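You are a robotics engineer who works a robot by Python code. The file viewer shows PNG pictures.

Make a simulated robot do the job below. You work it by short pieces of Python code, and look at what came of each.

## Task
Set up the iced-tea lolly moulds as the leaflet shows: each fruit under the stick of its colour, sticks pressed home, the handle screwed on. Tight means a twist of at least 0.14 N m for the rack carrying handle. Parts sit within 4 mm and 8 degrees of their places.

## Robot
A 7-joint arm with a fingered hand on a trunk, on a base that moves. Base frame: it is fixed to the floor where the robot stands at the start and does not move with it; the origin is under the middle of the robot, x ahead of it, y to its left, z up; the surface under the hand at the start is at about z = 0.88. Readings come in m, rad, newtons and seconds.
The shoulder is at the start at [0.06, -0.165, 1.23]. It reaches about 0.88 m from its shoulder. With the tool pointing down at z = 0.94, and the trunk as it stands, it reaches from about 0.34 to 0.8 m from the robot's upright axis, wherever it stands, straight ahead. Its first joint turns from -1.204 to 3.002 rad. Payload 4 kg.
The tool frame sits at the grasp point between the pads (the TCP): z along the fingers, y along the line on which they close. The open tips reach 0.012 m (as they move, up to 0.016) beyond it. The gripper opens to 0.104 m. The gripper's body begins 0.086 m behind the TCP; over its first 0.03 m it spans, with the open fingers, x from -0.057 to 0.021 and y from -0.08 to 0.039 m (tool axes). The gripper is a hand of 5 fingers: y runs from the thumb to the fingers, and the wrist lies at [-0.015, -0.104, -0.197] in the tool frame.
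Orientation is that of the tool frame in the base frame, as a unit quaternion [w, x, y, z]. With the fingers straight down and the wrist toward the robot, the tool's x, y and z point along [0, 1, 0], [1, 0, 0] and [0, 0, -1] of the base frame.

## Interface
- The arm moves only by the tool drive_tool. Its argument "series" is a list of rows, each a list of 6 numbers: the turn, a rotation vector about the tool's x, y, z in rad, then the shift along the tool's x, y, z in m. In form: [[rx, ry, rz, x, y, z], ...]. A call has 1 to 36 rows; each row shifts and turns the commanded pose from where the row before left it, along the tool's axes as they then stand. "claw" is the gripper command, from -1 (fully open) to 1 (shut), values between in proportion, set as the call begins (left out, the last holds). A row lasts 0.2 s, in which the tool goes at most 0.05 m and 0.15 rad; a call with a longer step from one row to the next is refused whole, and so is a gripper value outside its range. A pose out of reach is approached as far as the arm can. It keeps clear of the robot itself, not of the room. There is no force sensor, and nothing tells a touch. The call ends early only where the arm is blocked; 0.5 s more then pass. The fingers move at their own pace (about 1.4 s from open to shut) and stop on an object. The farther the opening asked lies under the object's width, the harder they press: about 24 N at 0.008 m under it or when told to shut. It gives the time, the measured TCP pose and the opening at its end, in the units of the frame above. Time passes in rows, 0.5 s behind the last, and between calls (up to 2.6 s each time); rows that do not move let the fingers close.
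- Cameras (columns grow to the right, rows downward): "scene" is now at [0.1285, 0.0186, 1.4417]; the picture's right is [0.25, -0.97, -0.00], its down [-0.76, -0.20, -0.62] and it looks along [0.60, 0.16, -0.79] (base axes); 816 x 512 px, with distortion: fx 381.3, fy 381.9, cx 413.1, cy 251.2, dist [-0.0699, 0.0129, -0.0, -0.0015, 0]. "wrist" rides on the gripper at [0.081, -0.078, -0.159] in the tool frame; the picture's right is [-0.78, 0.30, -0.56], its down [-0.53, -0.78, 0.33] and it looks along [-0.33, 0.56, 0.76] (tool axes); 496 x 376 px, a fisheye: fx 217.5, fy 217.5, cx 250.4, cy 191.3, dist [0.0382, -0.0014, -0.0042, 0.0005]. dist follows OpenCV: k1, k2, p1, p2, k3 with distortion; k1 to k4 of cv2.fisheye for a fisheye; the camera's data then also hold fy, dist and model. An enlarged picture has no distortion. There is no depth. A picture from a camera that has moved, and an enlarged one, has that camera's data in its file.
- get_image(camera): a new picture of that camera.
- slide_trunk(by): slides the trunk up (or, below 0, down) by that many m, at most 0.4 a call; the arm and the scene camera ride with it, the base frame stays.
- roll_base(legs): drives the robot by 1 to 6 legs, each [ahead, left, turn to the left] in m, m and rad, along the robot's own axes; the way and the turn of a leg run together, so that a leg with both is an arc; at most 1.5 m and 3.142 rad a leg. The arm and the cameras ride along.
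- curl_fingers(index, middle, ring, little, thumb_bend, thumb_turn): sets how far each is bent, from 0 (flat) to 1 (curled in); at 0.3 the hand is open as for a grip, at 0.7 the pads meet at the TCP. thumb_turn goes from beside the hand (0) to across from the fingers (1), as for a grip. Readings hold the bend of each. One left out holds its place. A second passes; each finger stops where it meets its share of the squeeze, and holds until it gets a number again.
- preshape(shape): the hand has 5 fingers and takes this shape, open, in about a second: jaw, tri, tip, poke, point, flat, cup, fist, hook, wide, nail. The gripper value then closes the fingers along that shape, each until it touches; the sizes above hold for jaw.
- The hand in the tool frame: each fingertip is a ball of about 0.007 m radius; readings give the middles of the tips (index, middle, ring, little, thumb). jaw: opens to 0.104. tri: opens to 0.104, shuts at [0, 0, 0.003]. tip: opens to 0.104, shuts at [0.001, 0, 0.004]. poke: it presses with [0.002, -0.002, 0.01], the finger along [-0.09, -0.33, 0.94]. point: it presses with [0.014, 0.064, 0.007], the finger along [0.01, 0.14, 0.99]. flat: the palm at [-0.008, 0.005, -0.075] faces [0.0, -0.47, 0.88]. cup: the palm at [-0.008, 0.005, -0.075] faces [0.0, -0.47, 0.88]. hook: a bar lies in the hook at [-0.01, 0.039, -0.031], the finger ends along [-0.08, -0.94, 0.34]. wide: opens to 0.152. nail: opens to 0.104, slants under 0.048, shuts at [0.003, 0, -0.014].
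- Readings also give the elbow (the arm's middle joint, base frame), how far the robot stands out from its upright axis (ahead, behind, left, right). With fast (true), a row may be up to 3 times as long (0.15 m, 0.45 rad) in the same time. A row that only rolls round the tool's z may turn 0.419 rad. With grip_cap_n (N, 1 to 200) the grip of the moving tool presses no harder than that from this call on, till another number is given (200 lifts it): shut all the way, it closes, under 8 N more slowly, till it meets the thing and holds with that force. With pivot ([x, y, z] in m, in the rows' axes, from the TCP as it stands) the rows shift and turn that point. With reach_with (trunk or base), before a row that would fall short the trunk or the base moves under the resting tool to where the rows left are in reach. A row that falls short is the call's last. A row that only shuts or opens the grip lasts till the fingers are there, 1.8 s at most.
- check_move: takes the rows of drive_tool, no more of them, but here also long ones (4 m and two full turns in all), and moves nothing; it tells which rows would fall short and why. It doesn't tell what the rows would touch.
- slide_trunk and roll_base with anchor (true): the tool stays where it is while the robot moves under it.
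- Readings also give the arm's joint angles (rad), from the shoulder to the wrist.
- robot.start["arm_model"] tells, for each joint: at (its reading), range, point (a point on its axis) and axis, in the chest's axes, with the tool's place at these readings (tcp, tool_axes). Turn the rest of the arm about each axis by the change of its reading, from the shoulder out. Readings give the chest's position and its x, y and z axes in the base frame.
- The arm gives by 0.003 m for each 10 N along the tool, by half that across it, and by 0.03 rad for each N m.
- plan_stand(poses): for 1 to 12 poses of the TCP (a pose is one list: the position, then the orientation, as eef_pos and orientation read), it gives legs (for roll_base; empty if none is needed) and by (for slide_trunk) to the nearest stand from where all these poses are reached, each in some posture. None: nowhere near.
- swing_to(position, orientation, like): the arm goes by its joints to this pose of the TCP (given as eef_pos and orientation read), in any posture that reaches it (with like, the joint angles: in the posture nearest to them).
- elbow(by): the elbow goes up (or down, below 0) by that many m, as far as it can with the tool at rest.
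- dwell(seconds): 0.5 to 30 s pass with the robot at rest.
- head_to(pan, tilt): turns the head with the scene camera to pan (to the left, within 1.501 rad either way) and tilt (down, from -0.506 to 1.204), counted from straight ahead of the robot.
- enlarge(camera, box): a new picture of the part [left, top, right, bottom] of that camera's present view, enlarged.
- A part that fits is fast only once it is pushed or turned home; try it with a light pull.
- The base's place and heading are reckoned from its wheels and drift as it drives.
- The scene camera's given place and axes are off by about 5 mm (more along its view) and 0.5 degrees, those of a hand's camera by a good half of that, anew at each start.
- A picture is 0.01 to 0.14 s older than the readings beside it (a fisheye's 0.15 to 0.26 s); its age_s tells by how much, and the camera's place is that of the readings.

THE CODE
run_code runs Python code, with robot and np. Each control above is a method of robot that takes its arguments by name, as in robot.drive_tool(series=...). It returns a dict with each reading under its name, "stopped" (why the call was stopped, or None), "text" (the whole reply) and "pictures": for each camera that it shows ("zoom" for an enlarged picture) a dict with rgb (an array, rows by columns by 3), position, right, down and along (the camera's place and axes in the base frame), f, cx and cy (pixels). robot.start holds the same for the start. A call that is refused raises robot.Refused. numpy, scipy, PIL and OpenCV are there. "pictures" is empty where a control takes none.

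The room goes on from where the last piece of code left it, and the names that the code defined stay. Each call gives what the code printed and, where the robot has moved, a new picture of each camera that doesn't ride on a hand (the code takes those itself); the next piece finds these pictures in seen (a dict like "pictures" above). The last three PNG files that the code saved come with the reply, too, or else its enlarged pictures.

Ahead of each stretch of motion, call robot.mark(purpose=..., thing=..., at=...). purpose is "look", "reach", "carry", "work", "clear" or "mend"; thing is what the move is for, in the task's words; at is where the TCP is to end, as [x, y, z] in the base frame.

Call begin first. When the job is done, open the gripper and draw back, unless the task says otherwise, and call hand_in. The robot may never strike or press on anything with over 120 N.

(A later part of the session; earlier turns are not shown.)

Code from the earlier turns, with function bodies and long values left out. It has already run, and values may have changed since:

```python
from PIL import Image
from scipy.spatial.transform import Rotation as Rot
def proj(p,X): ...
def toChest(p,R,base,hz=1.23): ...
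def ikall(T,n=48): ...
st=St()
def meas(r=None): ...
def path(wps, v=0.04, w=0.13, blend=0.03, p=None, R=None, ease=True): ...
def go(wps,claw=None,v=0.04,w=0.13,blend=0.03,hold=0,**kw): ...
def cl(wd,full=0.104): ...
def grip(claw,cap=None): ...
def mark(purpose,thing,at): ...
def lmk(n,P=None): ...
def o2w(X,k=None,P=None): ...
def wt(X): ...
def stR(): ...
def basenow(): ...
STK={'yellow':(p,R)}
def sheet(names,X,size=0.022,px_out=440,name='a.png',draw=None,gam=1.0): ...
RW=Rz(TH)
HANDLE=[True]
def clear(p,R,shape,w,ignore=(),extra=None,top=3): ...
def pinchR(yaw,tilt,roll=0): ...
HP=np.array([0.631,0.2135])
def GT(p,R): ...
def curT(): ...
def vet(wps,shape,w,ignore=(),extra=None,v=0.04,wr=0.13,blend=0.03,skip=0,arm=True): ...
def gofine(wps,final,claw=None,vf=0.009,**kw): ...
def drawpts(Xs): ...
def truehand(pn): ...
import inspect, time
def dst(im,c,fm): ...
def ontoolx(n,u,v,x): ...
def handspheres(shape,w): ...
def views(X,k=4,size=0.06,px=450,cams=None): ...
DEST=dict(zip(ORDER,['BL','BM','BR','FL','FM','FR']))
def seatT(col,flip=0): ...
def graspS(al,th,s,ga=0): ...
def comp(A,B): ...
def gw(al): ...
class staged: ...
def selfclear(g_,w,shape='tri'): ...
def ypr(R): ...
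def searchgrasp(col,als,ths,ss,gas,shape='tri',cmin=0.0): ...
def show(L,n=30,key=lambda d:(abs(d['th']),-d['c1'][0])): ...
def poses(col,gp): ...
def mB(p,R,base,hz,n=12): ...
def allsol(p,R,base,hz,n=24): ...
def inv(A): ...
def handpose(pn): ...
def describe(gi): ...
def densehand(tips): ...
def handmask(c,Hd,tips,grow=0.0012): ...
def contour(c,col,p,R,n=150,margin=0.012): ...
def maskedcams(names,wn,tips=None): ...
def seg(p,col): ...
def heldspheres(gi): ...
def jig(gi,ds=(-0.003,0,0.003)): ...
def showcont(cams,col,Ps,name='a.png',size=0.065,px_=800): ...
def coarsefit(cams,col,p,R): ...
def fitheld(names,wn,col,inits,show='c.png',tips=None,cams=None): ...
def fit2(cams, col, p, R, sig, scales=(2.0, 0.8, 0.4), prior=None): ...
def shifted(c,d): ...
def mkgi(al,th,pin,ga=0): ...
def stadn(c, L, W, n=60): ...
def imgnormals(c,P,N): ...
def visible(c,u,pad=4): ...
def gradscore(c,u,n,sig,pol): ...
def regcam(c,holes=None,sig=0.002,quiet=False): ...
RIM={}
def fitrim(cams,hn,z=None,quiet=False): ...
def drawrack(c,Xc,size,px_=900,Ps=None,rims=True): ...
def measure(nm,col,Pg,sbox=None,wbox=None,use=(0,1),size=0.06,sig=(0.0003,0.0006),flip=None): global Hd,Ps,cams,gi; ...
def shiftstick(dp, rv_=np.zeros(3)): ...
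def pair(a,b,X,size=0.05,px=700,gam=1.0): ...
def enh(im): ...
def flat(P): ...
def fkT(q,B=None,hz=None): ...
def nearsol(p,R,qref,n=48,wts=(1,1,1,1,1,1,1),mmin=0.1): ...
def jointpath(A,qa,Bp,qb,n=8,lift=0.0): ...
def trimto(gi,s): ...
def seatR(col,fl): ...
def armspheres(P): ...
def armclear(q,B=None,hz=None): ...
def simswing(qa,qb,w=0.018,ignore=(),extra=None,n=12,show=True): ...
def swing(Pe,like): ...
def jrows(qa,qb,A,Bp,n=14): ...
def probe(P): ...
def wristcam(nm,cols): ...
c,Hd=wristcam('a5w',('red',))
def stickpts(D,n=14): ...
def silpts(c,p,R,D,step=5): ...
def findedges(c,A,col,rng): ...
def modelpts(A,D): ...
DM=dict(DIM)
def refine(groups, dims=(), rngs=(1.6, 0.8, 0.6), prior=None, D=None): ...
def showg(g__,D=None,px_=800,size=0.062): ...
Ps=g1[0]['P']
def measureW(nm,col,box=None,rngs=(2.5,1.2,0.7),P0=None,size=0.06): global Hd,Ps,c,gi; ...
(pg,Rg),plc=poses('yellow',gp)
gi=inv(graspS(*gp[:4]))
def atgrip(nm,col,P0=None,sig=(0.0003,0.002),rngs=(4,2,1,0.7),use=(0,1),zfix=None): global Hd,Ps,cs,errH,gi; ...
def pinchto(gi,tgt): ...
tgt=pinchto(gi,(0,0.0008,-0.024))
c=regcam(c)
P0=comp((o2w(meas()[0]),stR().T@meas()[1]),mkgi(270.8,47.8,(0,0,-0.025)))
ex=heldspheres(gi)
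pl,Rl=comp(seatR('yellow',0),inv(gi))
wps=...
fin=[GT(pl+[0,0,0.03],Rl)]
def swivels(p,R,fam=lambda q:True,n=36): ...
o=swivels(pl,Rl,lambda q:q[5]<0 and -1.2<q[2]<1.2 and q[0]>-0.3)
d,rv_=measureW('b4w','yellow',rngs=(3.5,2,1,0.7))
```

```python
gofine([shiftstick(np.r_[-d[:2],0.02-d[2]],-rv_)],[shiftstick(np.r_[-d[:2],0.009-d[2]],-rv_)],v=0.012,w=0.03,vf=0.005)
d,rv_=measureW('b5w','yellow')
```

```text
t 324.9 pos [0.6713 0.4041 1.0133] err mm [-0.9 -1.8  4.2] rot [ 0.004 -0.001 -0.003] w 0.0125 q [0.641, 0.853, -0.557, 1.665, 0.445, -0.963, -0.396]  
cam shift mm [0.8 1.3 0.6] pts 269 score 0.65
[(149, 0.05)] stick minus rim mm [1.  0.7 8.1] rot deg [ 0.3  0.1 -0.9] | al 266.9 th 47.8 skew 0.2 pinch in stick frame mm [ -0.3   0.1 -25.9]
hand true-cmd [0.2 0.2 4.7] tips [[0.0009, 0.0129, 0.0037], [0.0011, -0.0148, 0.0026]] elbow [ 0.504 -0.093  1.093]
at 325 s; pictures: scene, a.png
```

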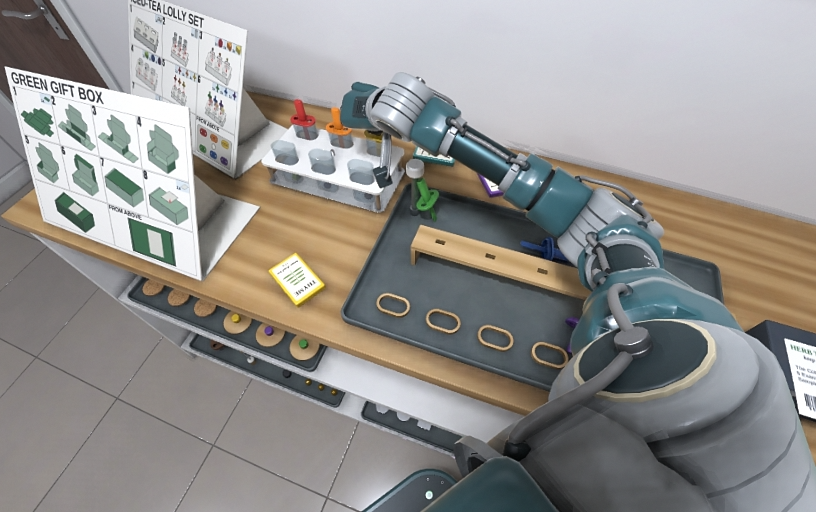

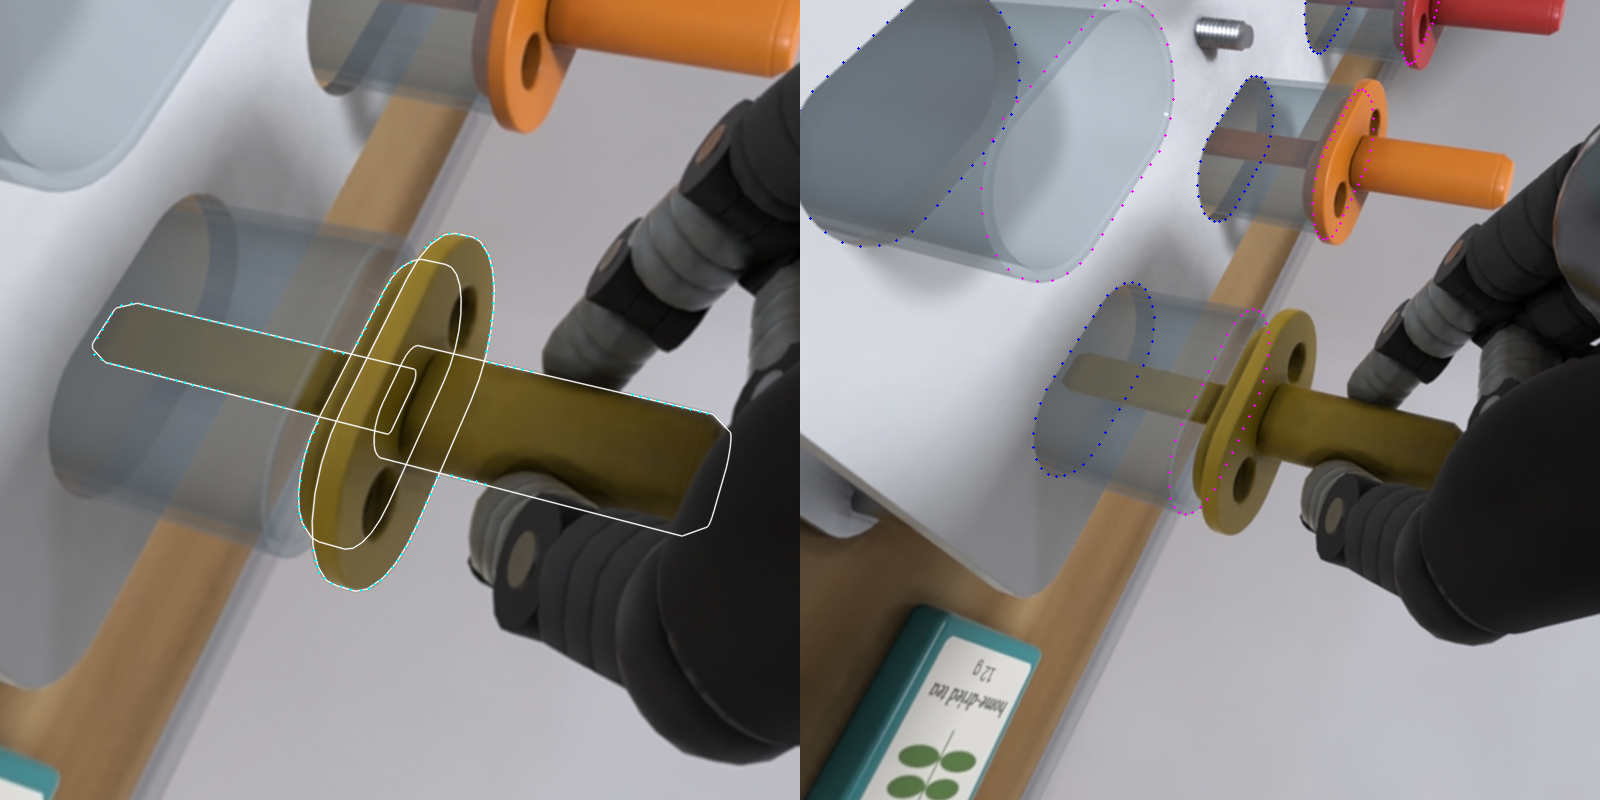

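```python
mark('work','yellow stick',shiftstick(np.r_[0,0,-d[2]])[0])
go([shiftstick(np.r_[-0.0004,-0.0003,-0.0068],-rv_*0.5)],v=0.0025,w=0.02)
d,rv_=measureW('b6w','yellow')
```

```text
t 326.6 pos [0.6718 0.4041 1.0061] err mm [ 0.  -1.5  3.8] rot [ 0.005  0.002 -0.002] w 0.0127 q [0.63, 0.853, -0.559, 1.655, 0.447, -0.939, -0.403]  
cam shift mm [0.5 0.2 0.5] pts 263 score 0.61
[(129, 0.05)] stick minus rim mm [ 1.5 -0.1  1.2] rot deg [-0.4  0.2  2.7] | al 270.1 th 47.9 skew -0.6 pinch in stick frame mm [ -0.4  -0.7 -25.4]
hand true-cmd [ 0.3 -0.1  4.1] tips [[0.0009, 0.0129, 0.0037], [0.0002, -0.0149, 0.0028]] elbow [ 0.503 -0.093  1.09 ]
at 327 s; pictures: scene, a.png
```

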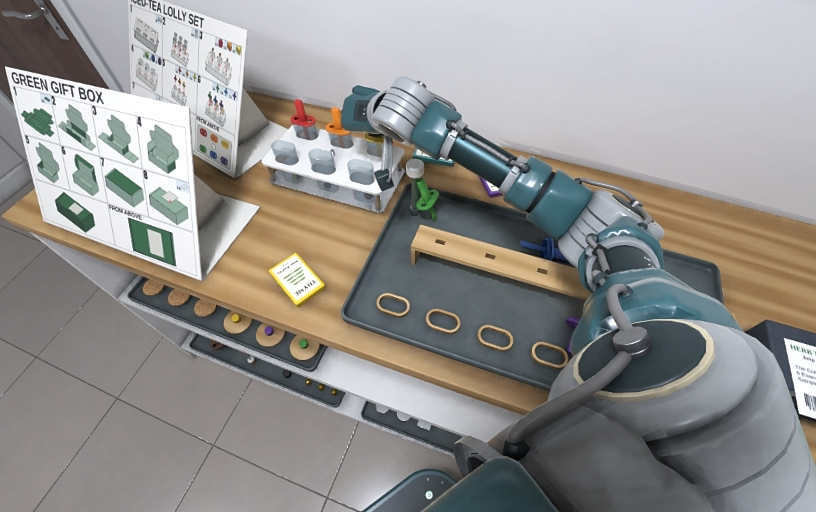

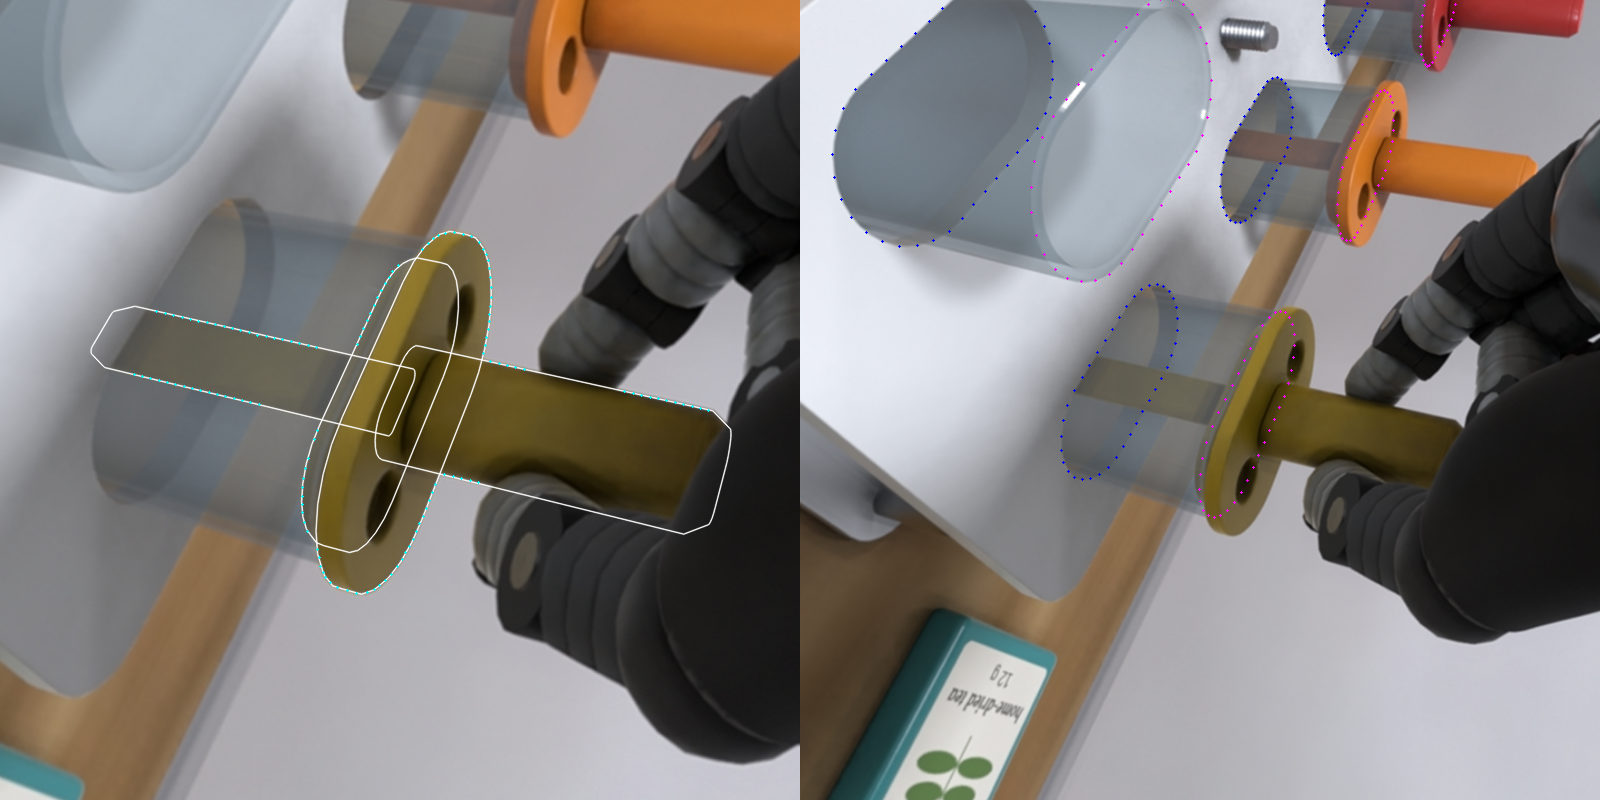

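```python
p0,R0=curT();pin=p0.copy()
go([GT(p0+[-0.0005,0,-0.0072],R0)],v=0.002,hold=1)
d,rv_=measureW('b7w','yellow',P0=(Ps[0]-[0,0,0.001],Ps[1]))
if d[2]<0.0009:
    go([GT(pin+[-0.0005,0,0.003],R0)],v=0.004)
    d,rv_=measureW('b8w','yellow',P0=(Ps[0]+[0,0,0.003],Ps[1]))
    Image.fromarray(np.hstack([enh(sheet((n,),RIM['BR'],0.036,600)) for n in ('b5w','b7w','b8w')])).save('b.png')
```

```text
t 328.0 pos [0.672  0.4047 1.0037] err mm [ 0.7 -0.9  8.6] rot [ 0.011 -0.004  0.   ] w 0.0119 q [0.623, 0.848, -0.559, 1.646, 0.436, -0.927, -0.401]  
cam shift mm [-0.3  0.  -0.1] pts 263 score 0.6
[(123, 0.05)] stick minus rim mm [1.1 0.1 0.3] rot deg [-0.3  0.2  3. ] | al 270.3 th 48.3 skew -0.6 pinch in stick frame mm [ -1.   -0.8 -23.4]
hand true-cmd [ 0.3 -0.6  8.4] tips [[0.0009, 0.0129, 0.0037], [-0.0015, -0.014, 0.0034]] elbow [ 0.502 -0.094  1.09 ]
t 329.4 pos [0.6707 0.4042 1.0078] err mm [-0.6 -1.4  2.5] rot [ 0.002  0.002 -0.001] w 0.0124 q [0.637, 0.852, -0.56, 1.66, 0.45, -0.955, -0.405]  
cam shift mm [1.4 0.4 0.1] pts 265 score 0.61
[(113, 0.07)] stick minus rim mm [-7.6 -2.3  7.2] rot deg [ -3.4   6.9 -11. ] | al 256.1 th 54.9 skew -2.1 pinch in stick frame mm [  2.4   4.2 -21.8]
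hand true-cmd [-0.4  0.6  2.6] tips [[0.0009, 0.0129, 0.0037], [0.0023, -0.016, 0.003]] elbow [ 0.509 -0.089  1.09 ]
at 329 s; pictures: scene, a.png, b.png
```

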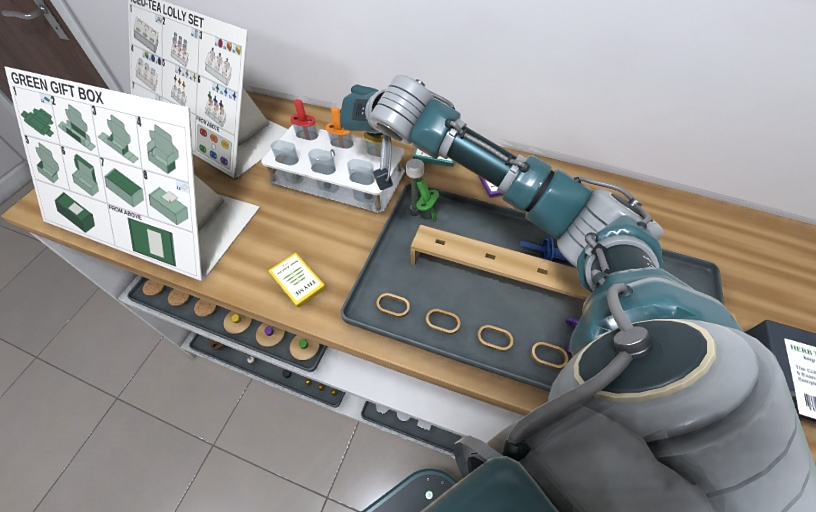

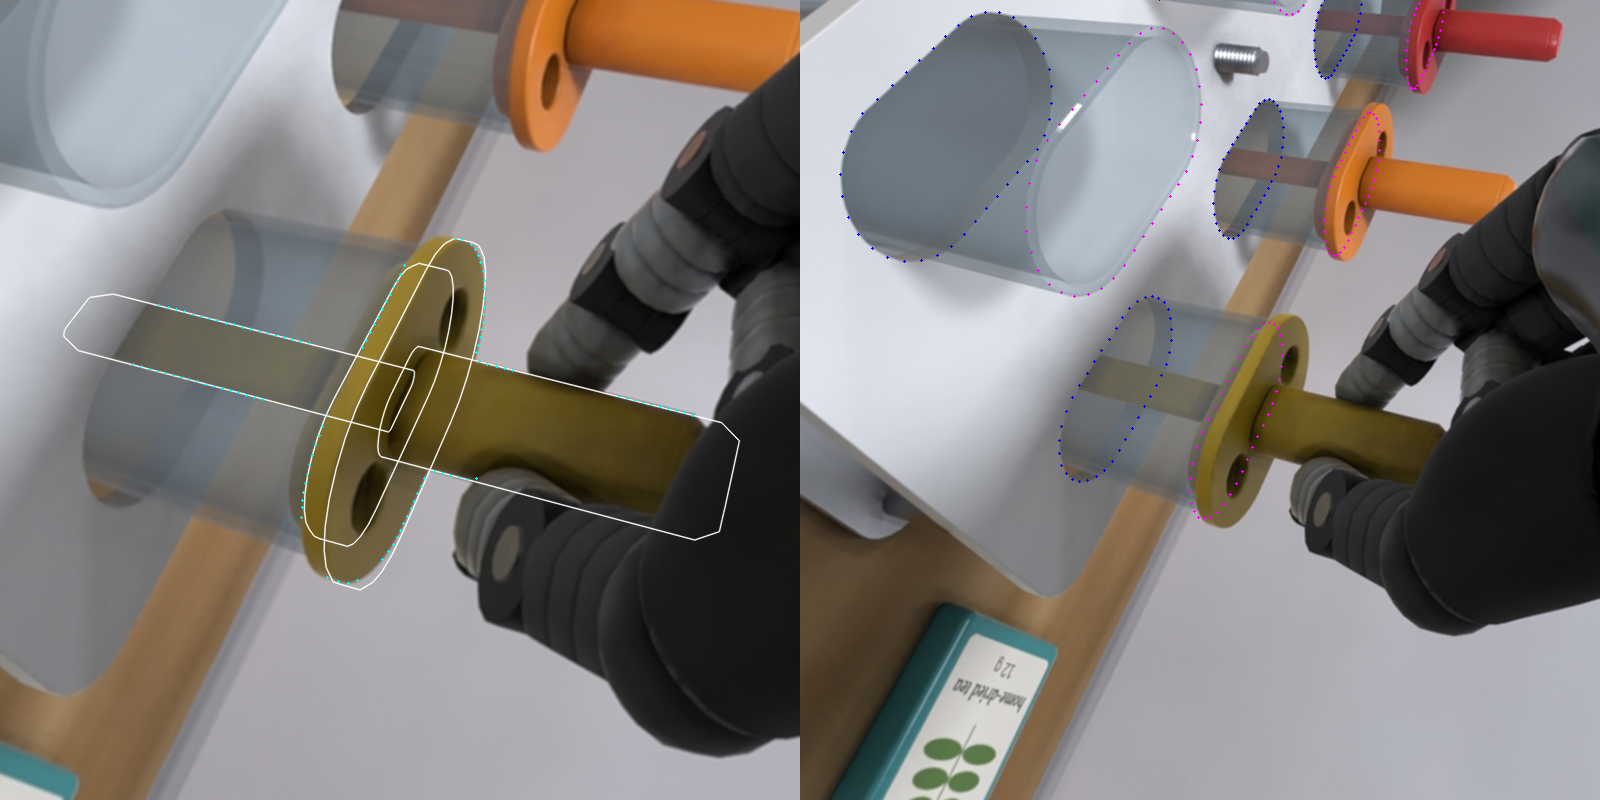

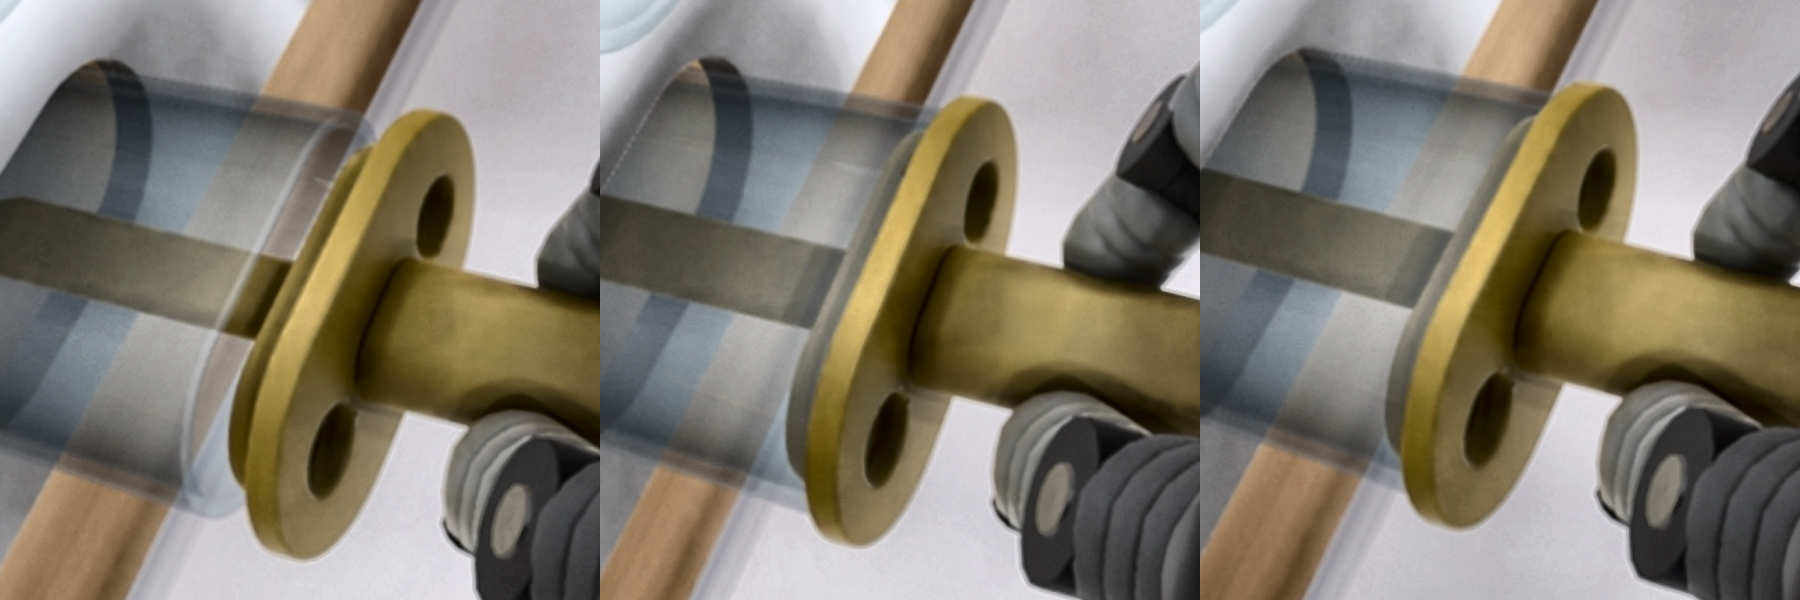

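```python
def refitW(col,inits,rngs=(2.5,1.2,0.7)):
    global gi,Ps
    out=[]
    for P0 in inits:
        g1,_,info=refine([dict(cams=[c],col=col,P=P0,sig=(1e-5,))],rngs=rngs);A,E,px=g1[0]['obs'][0];p,R=g1[0]['P']
        r=np.abs(((proj(c,modelpts(A,DM)@R.T+p)-E)*A[:,6:8]).sum(1)/px);out.append(((r<0.15).sum(),g1[0]))
    print([o[0] for o in out]);g__=max(out,key=lambda o:o[0])[1];Ps=g__['P'];gi=comp(inv(Hd),Ps)
    Rs=min((seatT(col,f)[1] for f in (0,1)),key=lambda S_:Rot.from_matrix(RW.T@Ps[1]@S_.T).magnitude())
    d=wt(Ps[0]-RIM[DEST[col]]);rv_=Rot.from_matrix(RW.T@Ps[1]@Rs.T).as_rotvec()
    print('stick minus rim mm',(d*1000).round(1),'rot deg',np.degrees(rv_).round(1),'|',describe(gi));Image.fromarray(showg(g__)).save('a.png');return d,rv_
def seats(col,zs=(0,0.002,0.004),fl=0): return [(RIM[DEST[col]]+[0,0,z],RW@seatT(col,fl)[1]) for z in zs]
d,rv_=refitW('yellow',seats('yellow'))
```

```text
[np.int64(125), np.int64(126), np.int64(75)]
stick minus rim mm [-0.2  1.3  2.3] rot deg [ 1.  -0.3 -0.6] | al 266.7 th 47.2 skew 1.3 pinch in stick frame mm [ -0.5   0.  -25.9]
at 329 s; pictures: a.png
```

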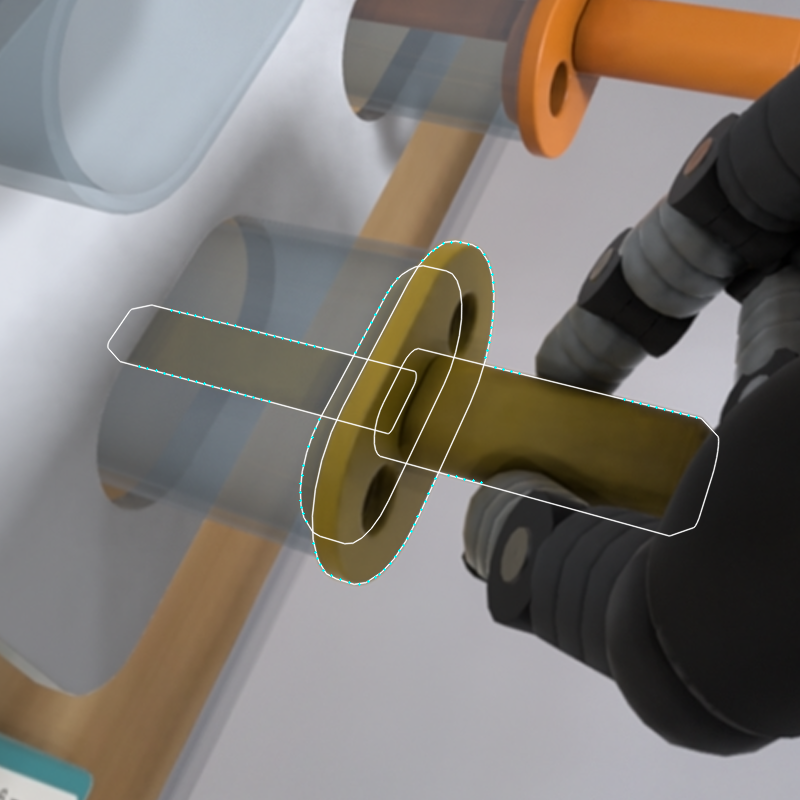

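```python
go([shiftstick(np.r_[0.0,-0.0008,-0.0045])],v=0.003,w=0.02)
mark('clear','yellow stick',GT(curT()[0]+[-0.03,0,0.06],curT()[1])[0])
grip(cl(0.036),cap=12)
d,rv_=measureW('b9w','yellow',P0=seats('yellow')[0])
STK['yellow']=Ps;print('minus hole',wt(Ps[0]-lmk('BR'))*1000)
```

```text
t 330.5 pos [0.6715 0.4042 1.0054] err mm [ 0.2 -0.6  4.6] rot [ 0.002  0.002 -0.001] w 0.0125 q [0.63, 0.852, -0.56, 1.658, 0.445, -0.946, -0.403]  
t 332.2 pos [0.6702 0.4035 1.0021] err mm [-1.1 -1.3  1.3] rot [-0.     0.004 -0.002] w 0.0356 q [0.627, 0.852, -0.56, 1.66, 0.445, -0.946, -0.401]  
bend [0.55, 0.93, 0.96, 0.97, 0.56, 1.0] tips [[0.0008, 0.026, 0.0046], [-0.0073, -0.0037, -0.0482], [-0.025, -0.0069, -0.0576], [-0.0367, -0.0093, -0.0621], [0.0, -0.0262, 0.0033]]
cam shift mm [0.3 0.1 1.2] pts 264 score 0.59
[(151, 0.04)] stick minus rim mm [-0.4  0.8  0.4] rot deg [-0.2  0.   0.8] | al 268.1 th 47.6 skew 0.1 pinch in stick frame mm [ -2.1  -0.1 -23.9]
hand true-cmd [-0.6 -0.2  3.3] tips [[0.0008, 0.026, 0.0046], [0.0, -0.0262, 0.0033]] elbow [ 0.507 -0.092  1.088]
minus hole [-0.5832  0.3038 35.1833]
at 332 s; pictures: scene, a.png
```

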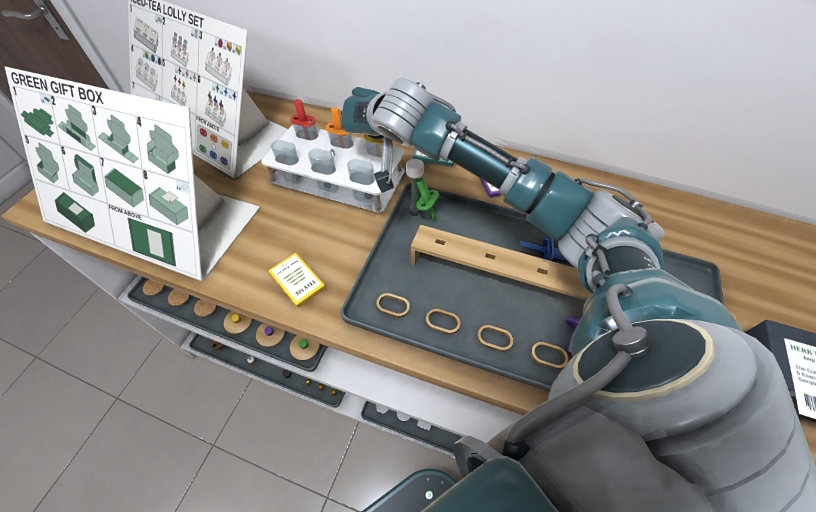

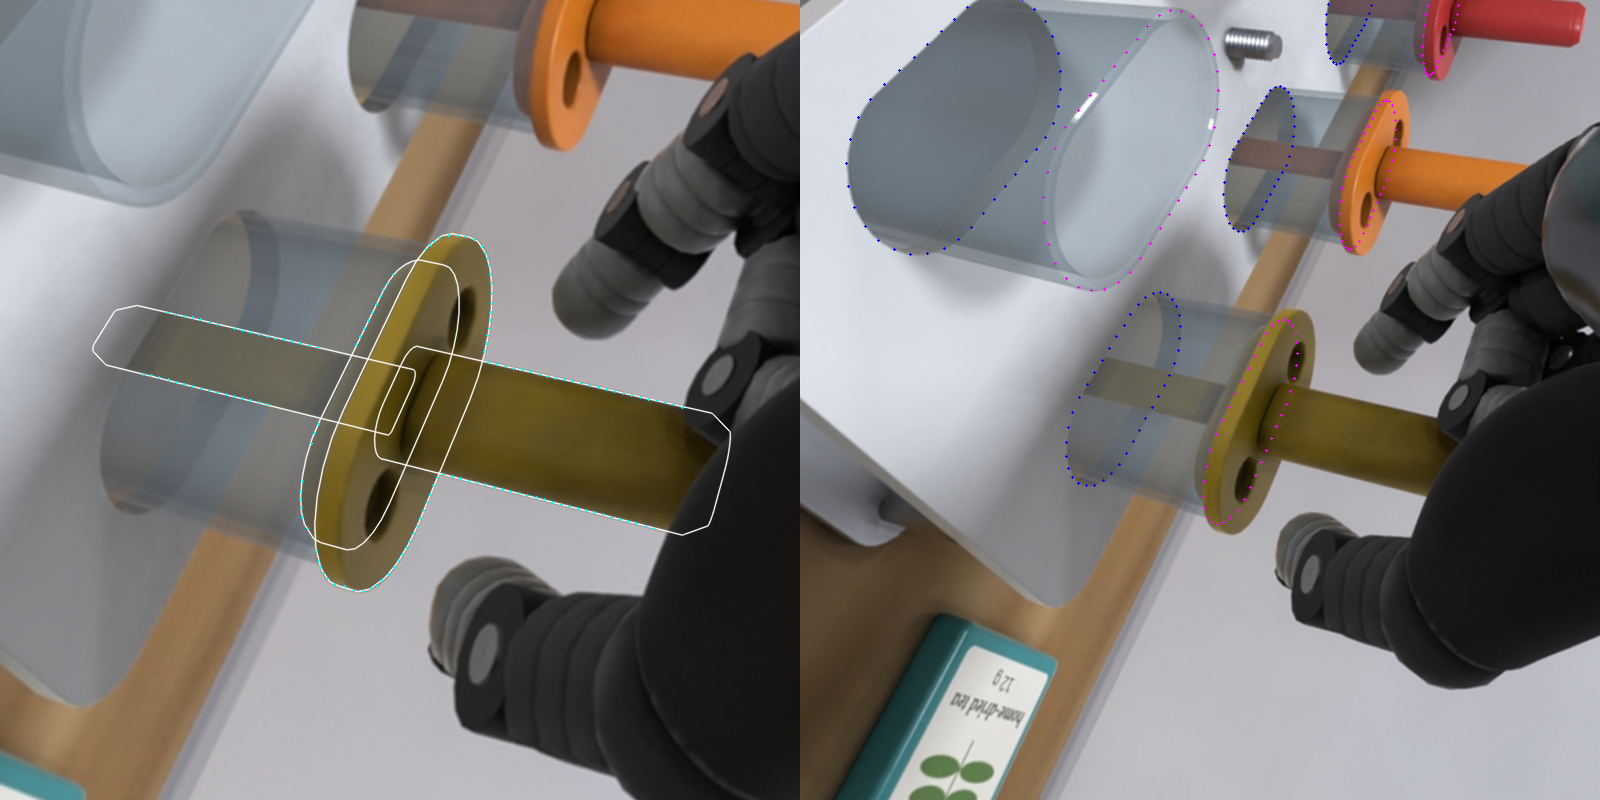

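```python
B=basenow();hz=st.r['chest position'][2]
def both2(col,gp,S_,n=30):
    pk,pl=poses(col,gp);a=mB(*pk,S_[:3],S_[3],n);b=mB(*pl,S_[:3],S_[3],n);return a[0],b[0]
opts=[('green',(270,-24,0.024,0,0)),('green',(90,70,0.02,0,0)),('blue',(270,66,0.019,0,0)),('purple',(270,68,0.018,0,0)),('purple',(270,78,0.018,0,0)),('purple',(90,-55,0.018,0,0))]
for col,gp in opts:
    pk,pl=poses(col,gp)
    print(col,gp,ypr(pk[1]),clear(*pk,'tip',0.028,ignore=(col+' stick',),top=2),ypr(pl[1]),clear(*pl,'tip',0.028,ignore=(col+' stick',),top=2))
t0=time.time()
for S_ in [(*B,hz),(*B,1.4),(0.045,0.1,0.6,1.3),(0.045,0.2,0.6,1.3),(0.045,0.2,0.6,1.4),(0.045,0.25,0.45,1.3),(0.045,0.25,0.45,1.4),(0.045,0.33,0.35,1.3),(0.045,0.33,0.35,1.4),(0.0,0.33,0.5,1.3),(0.045,0.4,0.1,1.3),(-0.1,0.1,0.4,1.3)]:
    print(np.round(S_,2),[both2(c_,gp,S_) for c_,gp in opts])
print(time.time()-t0)
```

```text
green (270, -24, 0.024, 0, 0) (-7, 4, 0) [(4.5, 'handle', 'middle'), (44.8, 'stand', 'thumb')] (90, 24, 0) [(12.3, 'red stick', 'little'), (15.7, 'mould FL', 'index')]
green (90, 70, 0.02, 0, 0) (173, -50, 0) [(6.4, 'handle', 'little'), (33.8, 'stand', 'index')] (-90, -70, 0) [(-9.5, 'red stick', 'palm'), (10.9, 'mould FL', 'index')]
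blue (270, 66, 0.019, 0, 0) (10, 37, 0) [(5.1, 'floor', 'thumb'), (12.1, 'stand', 'thumb')] (90, -66, 0) [(9.9, 'mould FM', 'index'), (30.6, 'mould FL', 'index')]
purple (270, 68, 0.018, 0, 0) (-100, 37, 0) [(3.9, 'floor', 'thumb'), (6.9, 'rings', 'ring')] (90, -68, 0) [(8.9, 'mould FR', 'index'), (29.9, 'mould FM', 'index')]
purple (270, 78, 0.018, 0, 0) (-100, 27, 0) [(3.9, 'floor', 'thumb'), (14.5, 'rings', 'ring')] (90, -78, 0) [(9.0, 'mould FR', 'index'), (28.8, 'mould FM', 'index')]
purple (90, -55, 0.018, 0, 0) (80, -50, 0) [(3.0, 'floor', 'index'), (8.5, 'rings', 'thumb')] (-90, 55, 0) [(9.7, 'mould FR', 'thumb'), (33.7, 'mould FM', 'thumb')]
[ 0.04 -0.02  0.94  1.27] [(0.5, -1), (0.87, -1), (0.63, 0.9), (0.1, 0.64), (0.09, 0.68), (0.13, 0.15)]
[ 0.04 -0.02  0.94  1.4 ] [(0.72, -1), (0.89, -1), (0.93, 0.99), (0.32, 0.95), (0.36, 1.02), (0.15, 0.28)]
[0.04 0.1  0.6  1.3 ] [(0.59, -1), (0.72, -1), (0.82, 0.8), (0.18, 0.6), (0.2, 0.64), (0.37, 0.19)]
[0.04 0.2  0.6  1.3 ] [(0.46, 0.69), (0.62, -1), (0.87, 0.56), (0.25, 0.43), (0.26, 0.47), (0.59, 0.22)]
[0.04 0.2  0.6  1.4 ] [(0.64, 0.27), (0.6, -1), (0.97, 0.8), (0.41, 0.68), (0.46, 0.75), (0.06, 0.3)]
[0.04 0.25 0.45 1.3 ] [(0.5, 0.67), (0.51, -1), (0.09, 0.55), (0.32, 0.44), (0.13, 0.48), (0.52, 0.28)]
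[0.04 0.25 0.45 1.4 ] [(0.68, 0.21), (0.49, -1), (0.84, 0.79), (0.48, 0.7), (0.18, 0.76), (0.1, 0.3)]
[0.04 0.33 0.35 1.3 ] [(0.53, 0.75), (0.36, -1), (0.83, 0.49), (0.26, 0.44), (0.11, 0.48), (0.66, 0.35)]
[0.04 0.33 0.35 1.4 ] [(0.71, 0.5), (0.26, -1), (-1, 0.73), (0.38, 0.69), (-1, 0.76), (0.1, 0.38)]
[0.   0.33 0.5  1.3 ] [(0.63, 0.61), (0.22, -1), (0.54, 0.55), (0.39, 0.52), (0.19, 0.55), (0.44, 0.41)]
[0.04 0.4  0.1  1.3 ] [(0.68, 0.56), (-1, -1), (-1, 0.56), (-1, 0.55), (-1, 0.58), (0.15, 0.35)]
[-0.1  0.1  0.4  1.3] [(0.88, -1), (-1, -1), (0.89, 0.67), (0.3, 0.92), (0.34, 0.9), (-1, -1)]
5.340711355209351
at 332 s; pictures: none, as the robot has not moved
```

```python
import inspect
print(st.r['text'])
print(curT(),basenow(),STK,DEST,HP,HANDLE)
```

```text
time_s: 332.2
eef_pos: [0.6702, 0.4035, 1.0021]
orientation: [0.402, -0.075, 0.912, 0.031]
width: 0.0356
shape: tip
bend: [0.55, 0.93, 0.96, 0.97, 0.56, 1.0]
fingertips: [[0.0008, 0.026, 0.0046], [-0.0073, -0.0037, -0.0482], [-0.025, -0.0069, -0.0576], [-0.0367, -0.0093, -0.0621], [0.0, -0.0262, 0.0033]]
joint angles: [0.627, 0.852, -0.56, 1.66, 0.445, -0.946, -0.401]
elbow: [0.5115, -0.0337, 1.0876]
joints allow a turn about the tool's z of: [3.84, -3.142]
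trunk travel left (down, up): [-0.763, 0.147]
robot x, y, heading: [0.0426, -0.0178, 1.058]
stands out: [0.703, 0.24, 0.24, 0.497]
chest position: [0.0509, -0.0144, 1.2672]
chest axes: [[0.4873, 0.8733, -0.0024], [-0.8732, 0.4873, 0.0033], [0.004, 0.0005, 1.0]]
head pan, tilt: [-0.602, 0.949]
(array([0.7163, 0.3251, 1.0008]), array([[-0.6711, -0.0481,  0.7398],
       [-0.0355,  0.9988,  0.0327],
       [-0.7405, -0.0043, -0.672 ]])) (np.float64(0.04275420240726305), np.float64(-0.021636777383413866), np.float64(0.9416859079727304)) {'yellow': (array([0.6653, 0.4235, 0.9776]), array([[-0.1551,  0.9879,  0.0002],
       [ 0.9879,  0.1551, -0.0031],
       [-0.0031, -0.0003, -1.    ]])), 'green': (array([0.5964, 0.2729, 0.9361]), array([[ 0.9999,  0.0118,  0.0084],
       [ 0.0139, -0.9368, -0.3497],
       [ 0.0037,  0.3497, -0.9368]])), 'red': (array([0.6423, 0.5929, 0.9776]), array([[ 0.1611, -0.9869,  0.0063],
       [-0.9869, -0.1611,  0.0012],
       [-0.0001, -0.0064, -1.    ]])), 'blue': (array([0.614 , 0.0369, 0.9038]), array([[ 0.9495, -0.0668, -0.3067],
       [ 0.3138,  0.2213,  0.9233],
       [ 0.0063, -0.9729,  0.2311]])), 'purple': (array([ 0.497 , -0.0597,  0.9029]), array([[-0.0368,  0.266 ,  0.9633],
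       [-0.9993, -0.0107, -0.0353],
       [ 0.0009, -0.9639,  0.2663]])), 'orange': (array([0.6529, 0.5083, 0.9772]), array([[-0.1153,  0.9923, -0.0452],
       [ 0.993 ,  0.1141, -0.0294],
       [-0.024 , -0.0483, -0.9985]]))} {'red': 'BL', 'orange': 'BM', 'yellow': 'BR', 'green': 'FL', 'blue': 'FM', 'purple': 'FR'} [0.631  0.2135] [True]
at 332 s; pictures: none, as the robot has not moved
```

```python
r=robot.get_image(camera='scene');Image.fromarray(r['pictures']['scene']['rgb']).resize((1632,1024)).save('s.png')
r=robot.get_image(camera='wrist');Image.fromarray(r['pictures']['wrist']['rgb']).resize((992,752)).save('w.png')
```

```text
at 332 s; pictures: s.png, w.png
```

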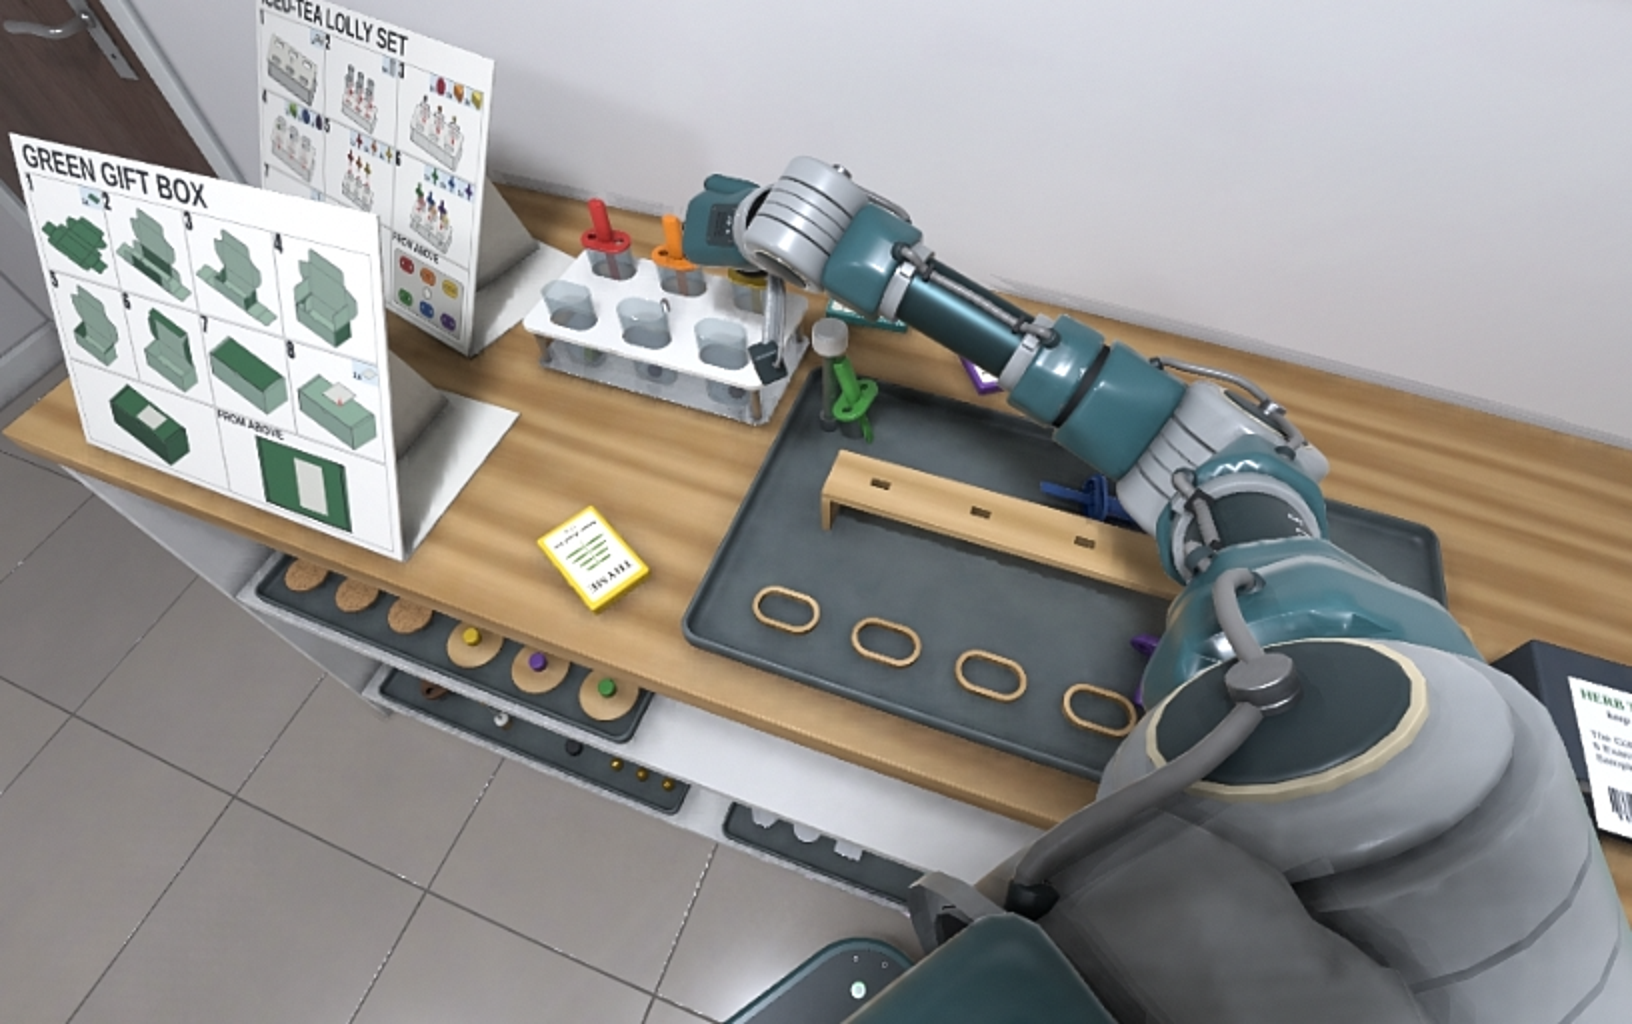

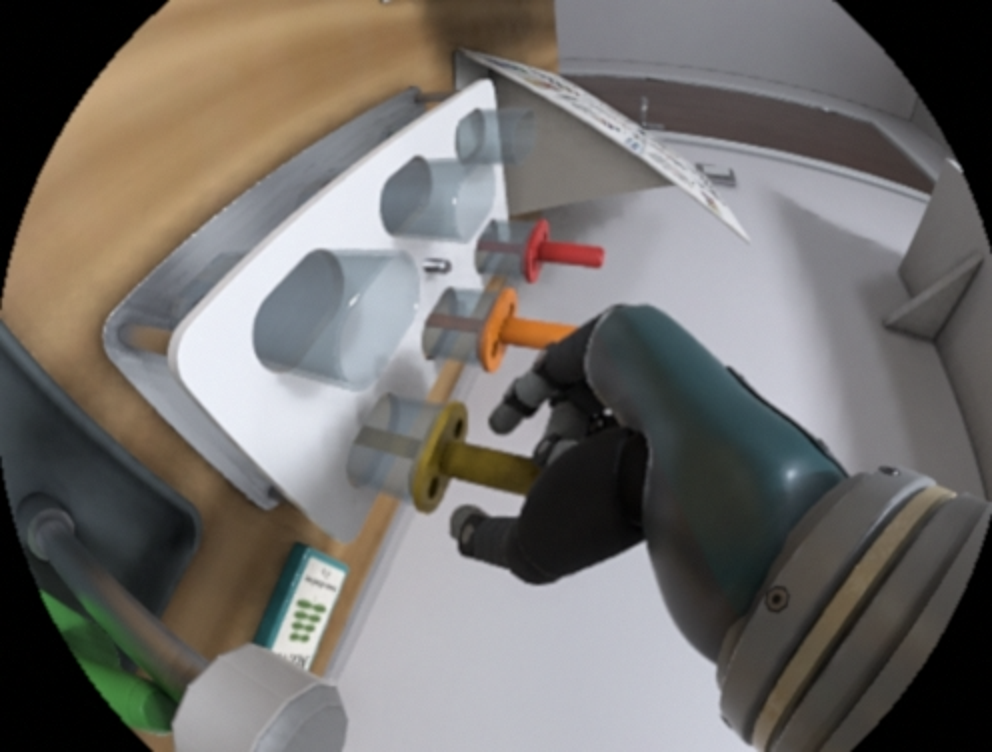

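```python
gp=(270,66,0.019,0,0)
pk,pl=poses('blue',gp);print(pk[0],ypr(pk[1]),pl[0],ypr(pl[1]))
print(clear(*pk,'tip',0.03,ignore=('blue stick',)),clear(*pl,'tip',0.02,ignore=('blue stick',)))
allsol(*pk,basenow(),st.r['chest position'][2]);print();allsol(*pl,basenow(),st.r['chest position'][2])
```

```text
[ 0.6172 -0.0696  0.9018] (10, 37, 0) [0.6321 0.411  0.9974] (90, -66, 0)
[(5.1, 'floor', 'thumb'), (11.6, 'stand', 'thumb'), (35.7, 'rim', 'ring')] [(9.9, 'mould FM', 'index'), (33.9, 'mould FL', 'index'), (36.2, 'mould FR', 'thumb')]
      [ 0.44  1.89 -1.65  1.89  1.67  0.52  0.85] 0.63 elbow z 1.35
      [ 0.44  1.89 -1.65  1.89 -1.47 -0.52 -2.29] 0.63 elbow z 1.35
      [ 1.02  1.95 -2.03  1.89  1.55  0.3   0.82] 0.53 elbow z 1.32
      [ 1.02  1.95 -2.03  1.89 -1.59 -0.3  -2.32] 0.53 elbow z 1.32
      [ 1.43  2.06 -2.25  1.89  1.17  0.09  1.06] 0.32 elbow z 1.27
      [ 1.43  2.06 -2.25  1.89 -1.97 -0.09 -2.08] 0.32 elbow z 1.27
      [ 1.72  2.2  -2.33  1.89 -1.36  0.14 -2.84] 0.16 elbow z 1.22
      [ 1.72  2.2  -2.33  1.89  1.78 -0.14  0.31] 0.23 elbow z 1.22
      [ 1.95  2.34 -2.35  1.89 -1.59  0.36 -2.75] 0.22 elbow z 1.17
      [ 1.95  2.34 -2.35  1.89  1.55 -0.36  0.39] 0.22 elbow z 1.17

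      [ 1.66  0.6  -2.26  1.61  0.14 -1.1   0.83] 0.3 elbow z 1.28
      [ 1.46  0.69 -1.96  1.61  0.06 -1.12  0.61] 0.61 elbow z 1.23
      [ 1.23  0.73 -1.61  1.61 -0.02 -1.12  0.39] 0.89 elbow z 1.18
      [ 0.99  0.71 -1.27  1.61 -0.1  -1.11  0.18] 0.9 elbow z 1.12
      [ 0.78  0.62 -0.95  1.61 -0.18 -1.08 -0.04] 0.9 elbow z 1.07
      [ 0.62  0.5  -0.68  1.61 -0.25 -1.04 -0.26] 0.9 elbow z 1.03
      [ 0.51  0.34 -0.45  1.61 -0.31 -0.98 -0.48] 0.75 elbow z 1.0
      [ 0.45  0.17 -0.24  1.61 -0.35 -0.92 -0.7 ] 0.57 elbow z 0.97
      [ 0.42 -0.01 -0.05  1.61  2.76  0.85  2.21] 0.1 elbow z 0.97
      [ 0.42 -0.01 -0.05  1.61 -0.38 -0.85 -0.93] 0.39 elbow z 0.97
      [ 0.43 -0.19  0.13  1.61  2.75  0.78  1.96] 0.11 elbow z 0.97
      [ 0.43 -0.19  0.13  1.61 -0.39 -0.78 -1.18] 0.21 elbow z 0.97
at 332 s; pictures: none, as the robot has not moved
```

```python
print([ (j['range']) for j in robot.start['arm_model']['joints']] if 'joints' in robot.start['arm_model'] else robot.start['arm_model'])
p0,R0=curT()
pre=pk[0]+np.array([0,0,0.03])
W1=[GT(p0+[-0.03,0,0.03],R0),GT([0.67,0.30,1.10],pinchR(np.radians(80),-0.7)),GT([0.63,0.08,1.08],pinchR(np.radians(40),0.0,0.1)),GT(pk[0]+[0,0,0.075],pk[1])]
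W2=[GT(pre,pk[1])]
vet(W1+W2,'tip',0.036,ignore=('yellow stick',))
vet(W1+W2,'tip',0.036,skip=0,arm=False)
print(probe(path(W1+W2)))
```

```text
{'at': [1.95983, 0.09774, -1.56888, 1.92056, -1.82073, 1.63625, -1.32715], 'range': [[-1.15192, 2.96706], [-0.40143, 2.56563], [-2.56563, 2.56563], [0.03491, 2.51327], [-2.86234, 2.86234], [-2.00713, 2.00713], [-3.00197, 3.00197]], 'point': [[0.0569, -0.0942, 0.0001], [0.0569, -0.1642, 0.0002], [0.1507, -0.1741, 0.0389], [0.3715, -0.1774, 0.1301], [0.3657, -0.0732, 0.1278], [0.3154, 0.1375, 0.1073], [0.3487, 0.1375, 0.0635]], 'axis': [[0.0, -1.0, 0.0007], [0.3816, -0.0006, -0.9243], [0.9199, -0.0974, 0.3798], [-0.3817, -0.0013, 0.9243], [-0.2312, 0.9683, -0.0942], [-0.7727, -0.2415, -0.5871], [0.6051, -0.0006, -0.7962]], 'slides': [False, False, False, False, False, False, False], 'tcp': [0.4206, 0.1523, -0.0895], 'tool_axes': [[0.0, 1.0, -0.0007], [1.0, 0.0, 0.0041], [0.0041, -0.0007, -1.0]]}
20 rows; least clearances [((9.6, 'blue stick', 'index'), 19), ((21.0, 'stand', 'thumb'), 18), ((28.0, 'mould BR', 'index'), 0)]
every row is in reach

20 rows; least clearances [((9.6, 'blue stick', 'index'), 19), ((12.9, 'yellow stick', 'index'), 0), ((21.0, 'stand', 'thumb'), 18)]
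[(20, 'every row is in reach'), (20, 'every row is in reach')]
at 332 s; pictures: scene
```

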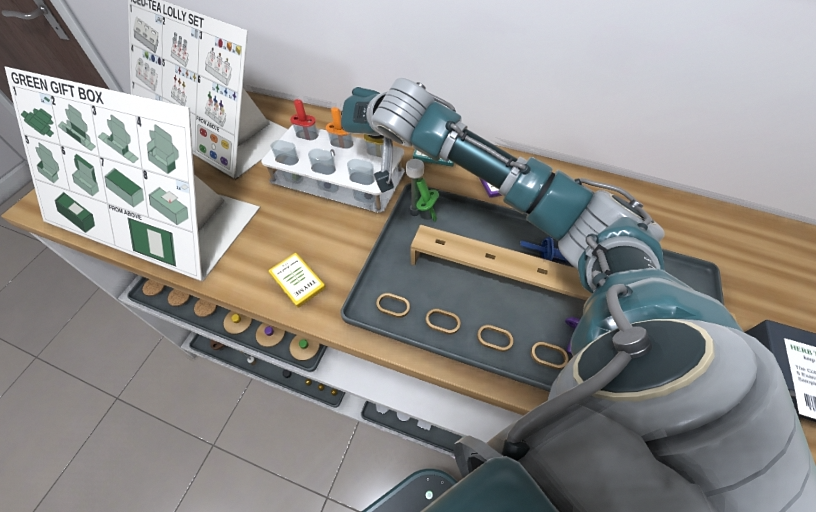

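```python
mark('reach','blue stick',GT(*pk)[0])
W2=[GT(pk[0]+[0,0,0.028],pk[1])]
r=gofine(W1,W2,claw=cl(0.035),vf=0.014)
atgrip('b1','blue')
```

```text
t 337.5 pos [0.6173 0.001  0.9324] err mm [-1.4 -0.2  2.6] rot [ 0.     0.001 -0.001] w 0.0349 q [-0.288, 0.216, 1.206, 1.976, 1.059, -1.433, 0.105]  
[(115, 0.07), (176, 0.08)] [ 0.6152 -0.05    0.9031] al 269.5 th 67.1 skew -1.3 pinch in stick frame mm [ -4.4 -29.7 -10.3] tips in stick frame [[21.7, -28.6, -11.4], [-26.9, -30.0, -10.9]] nu [-0.6  0.1  0.1] true-cmd [-1.1 -0.6  2.1] elbow [ 0.24 -0.19  0.95]
at 338 s; pictures: scene, c.png
```

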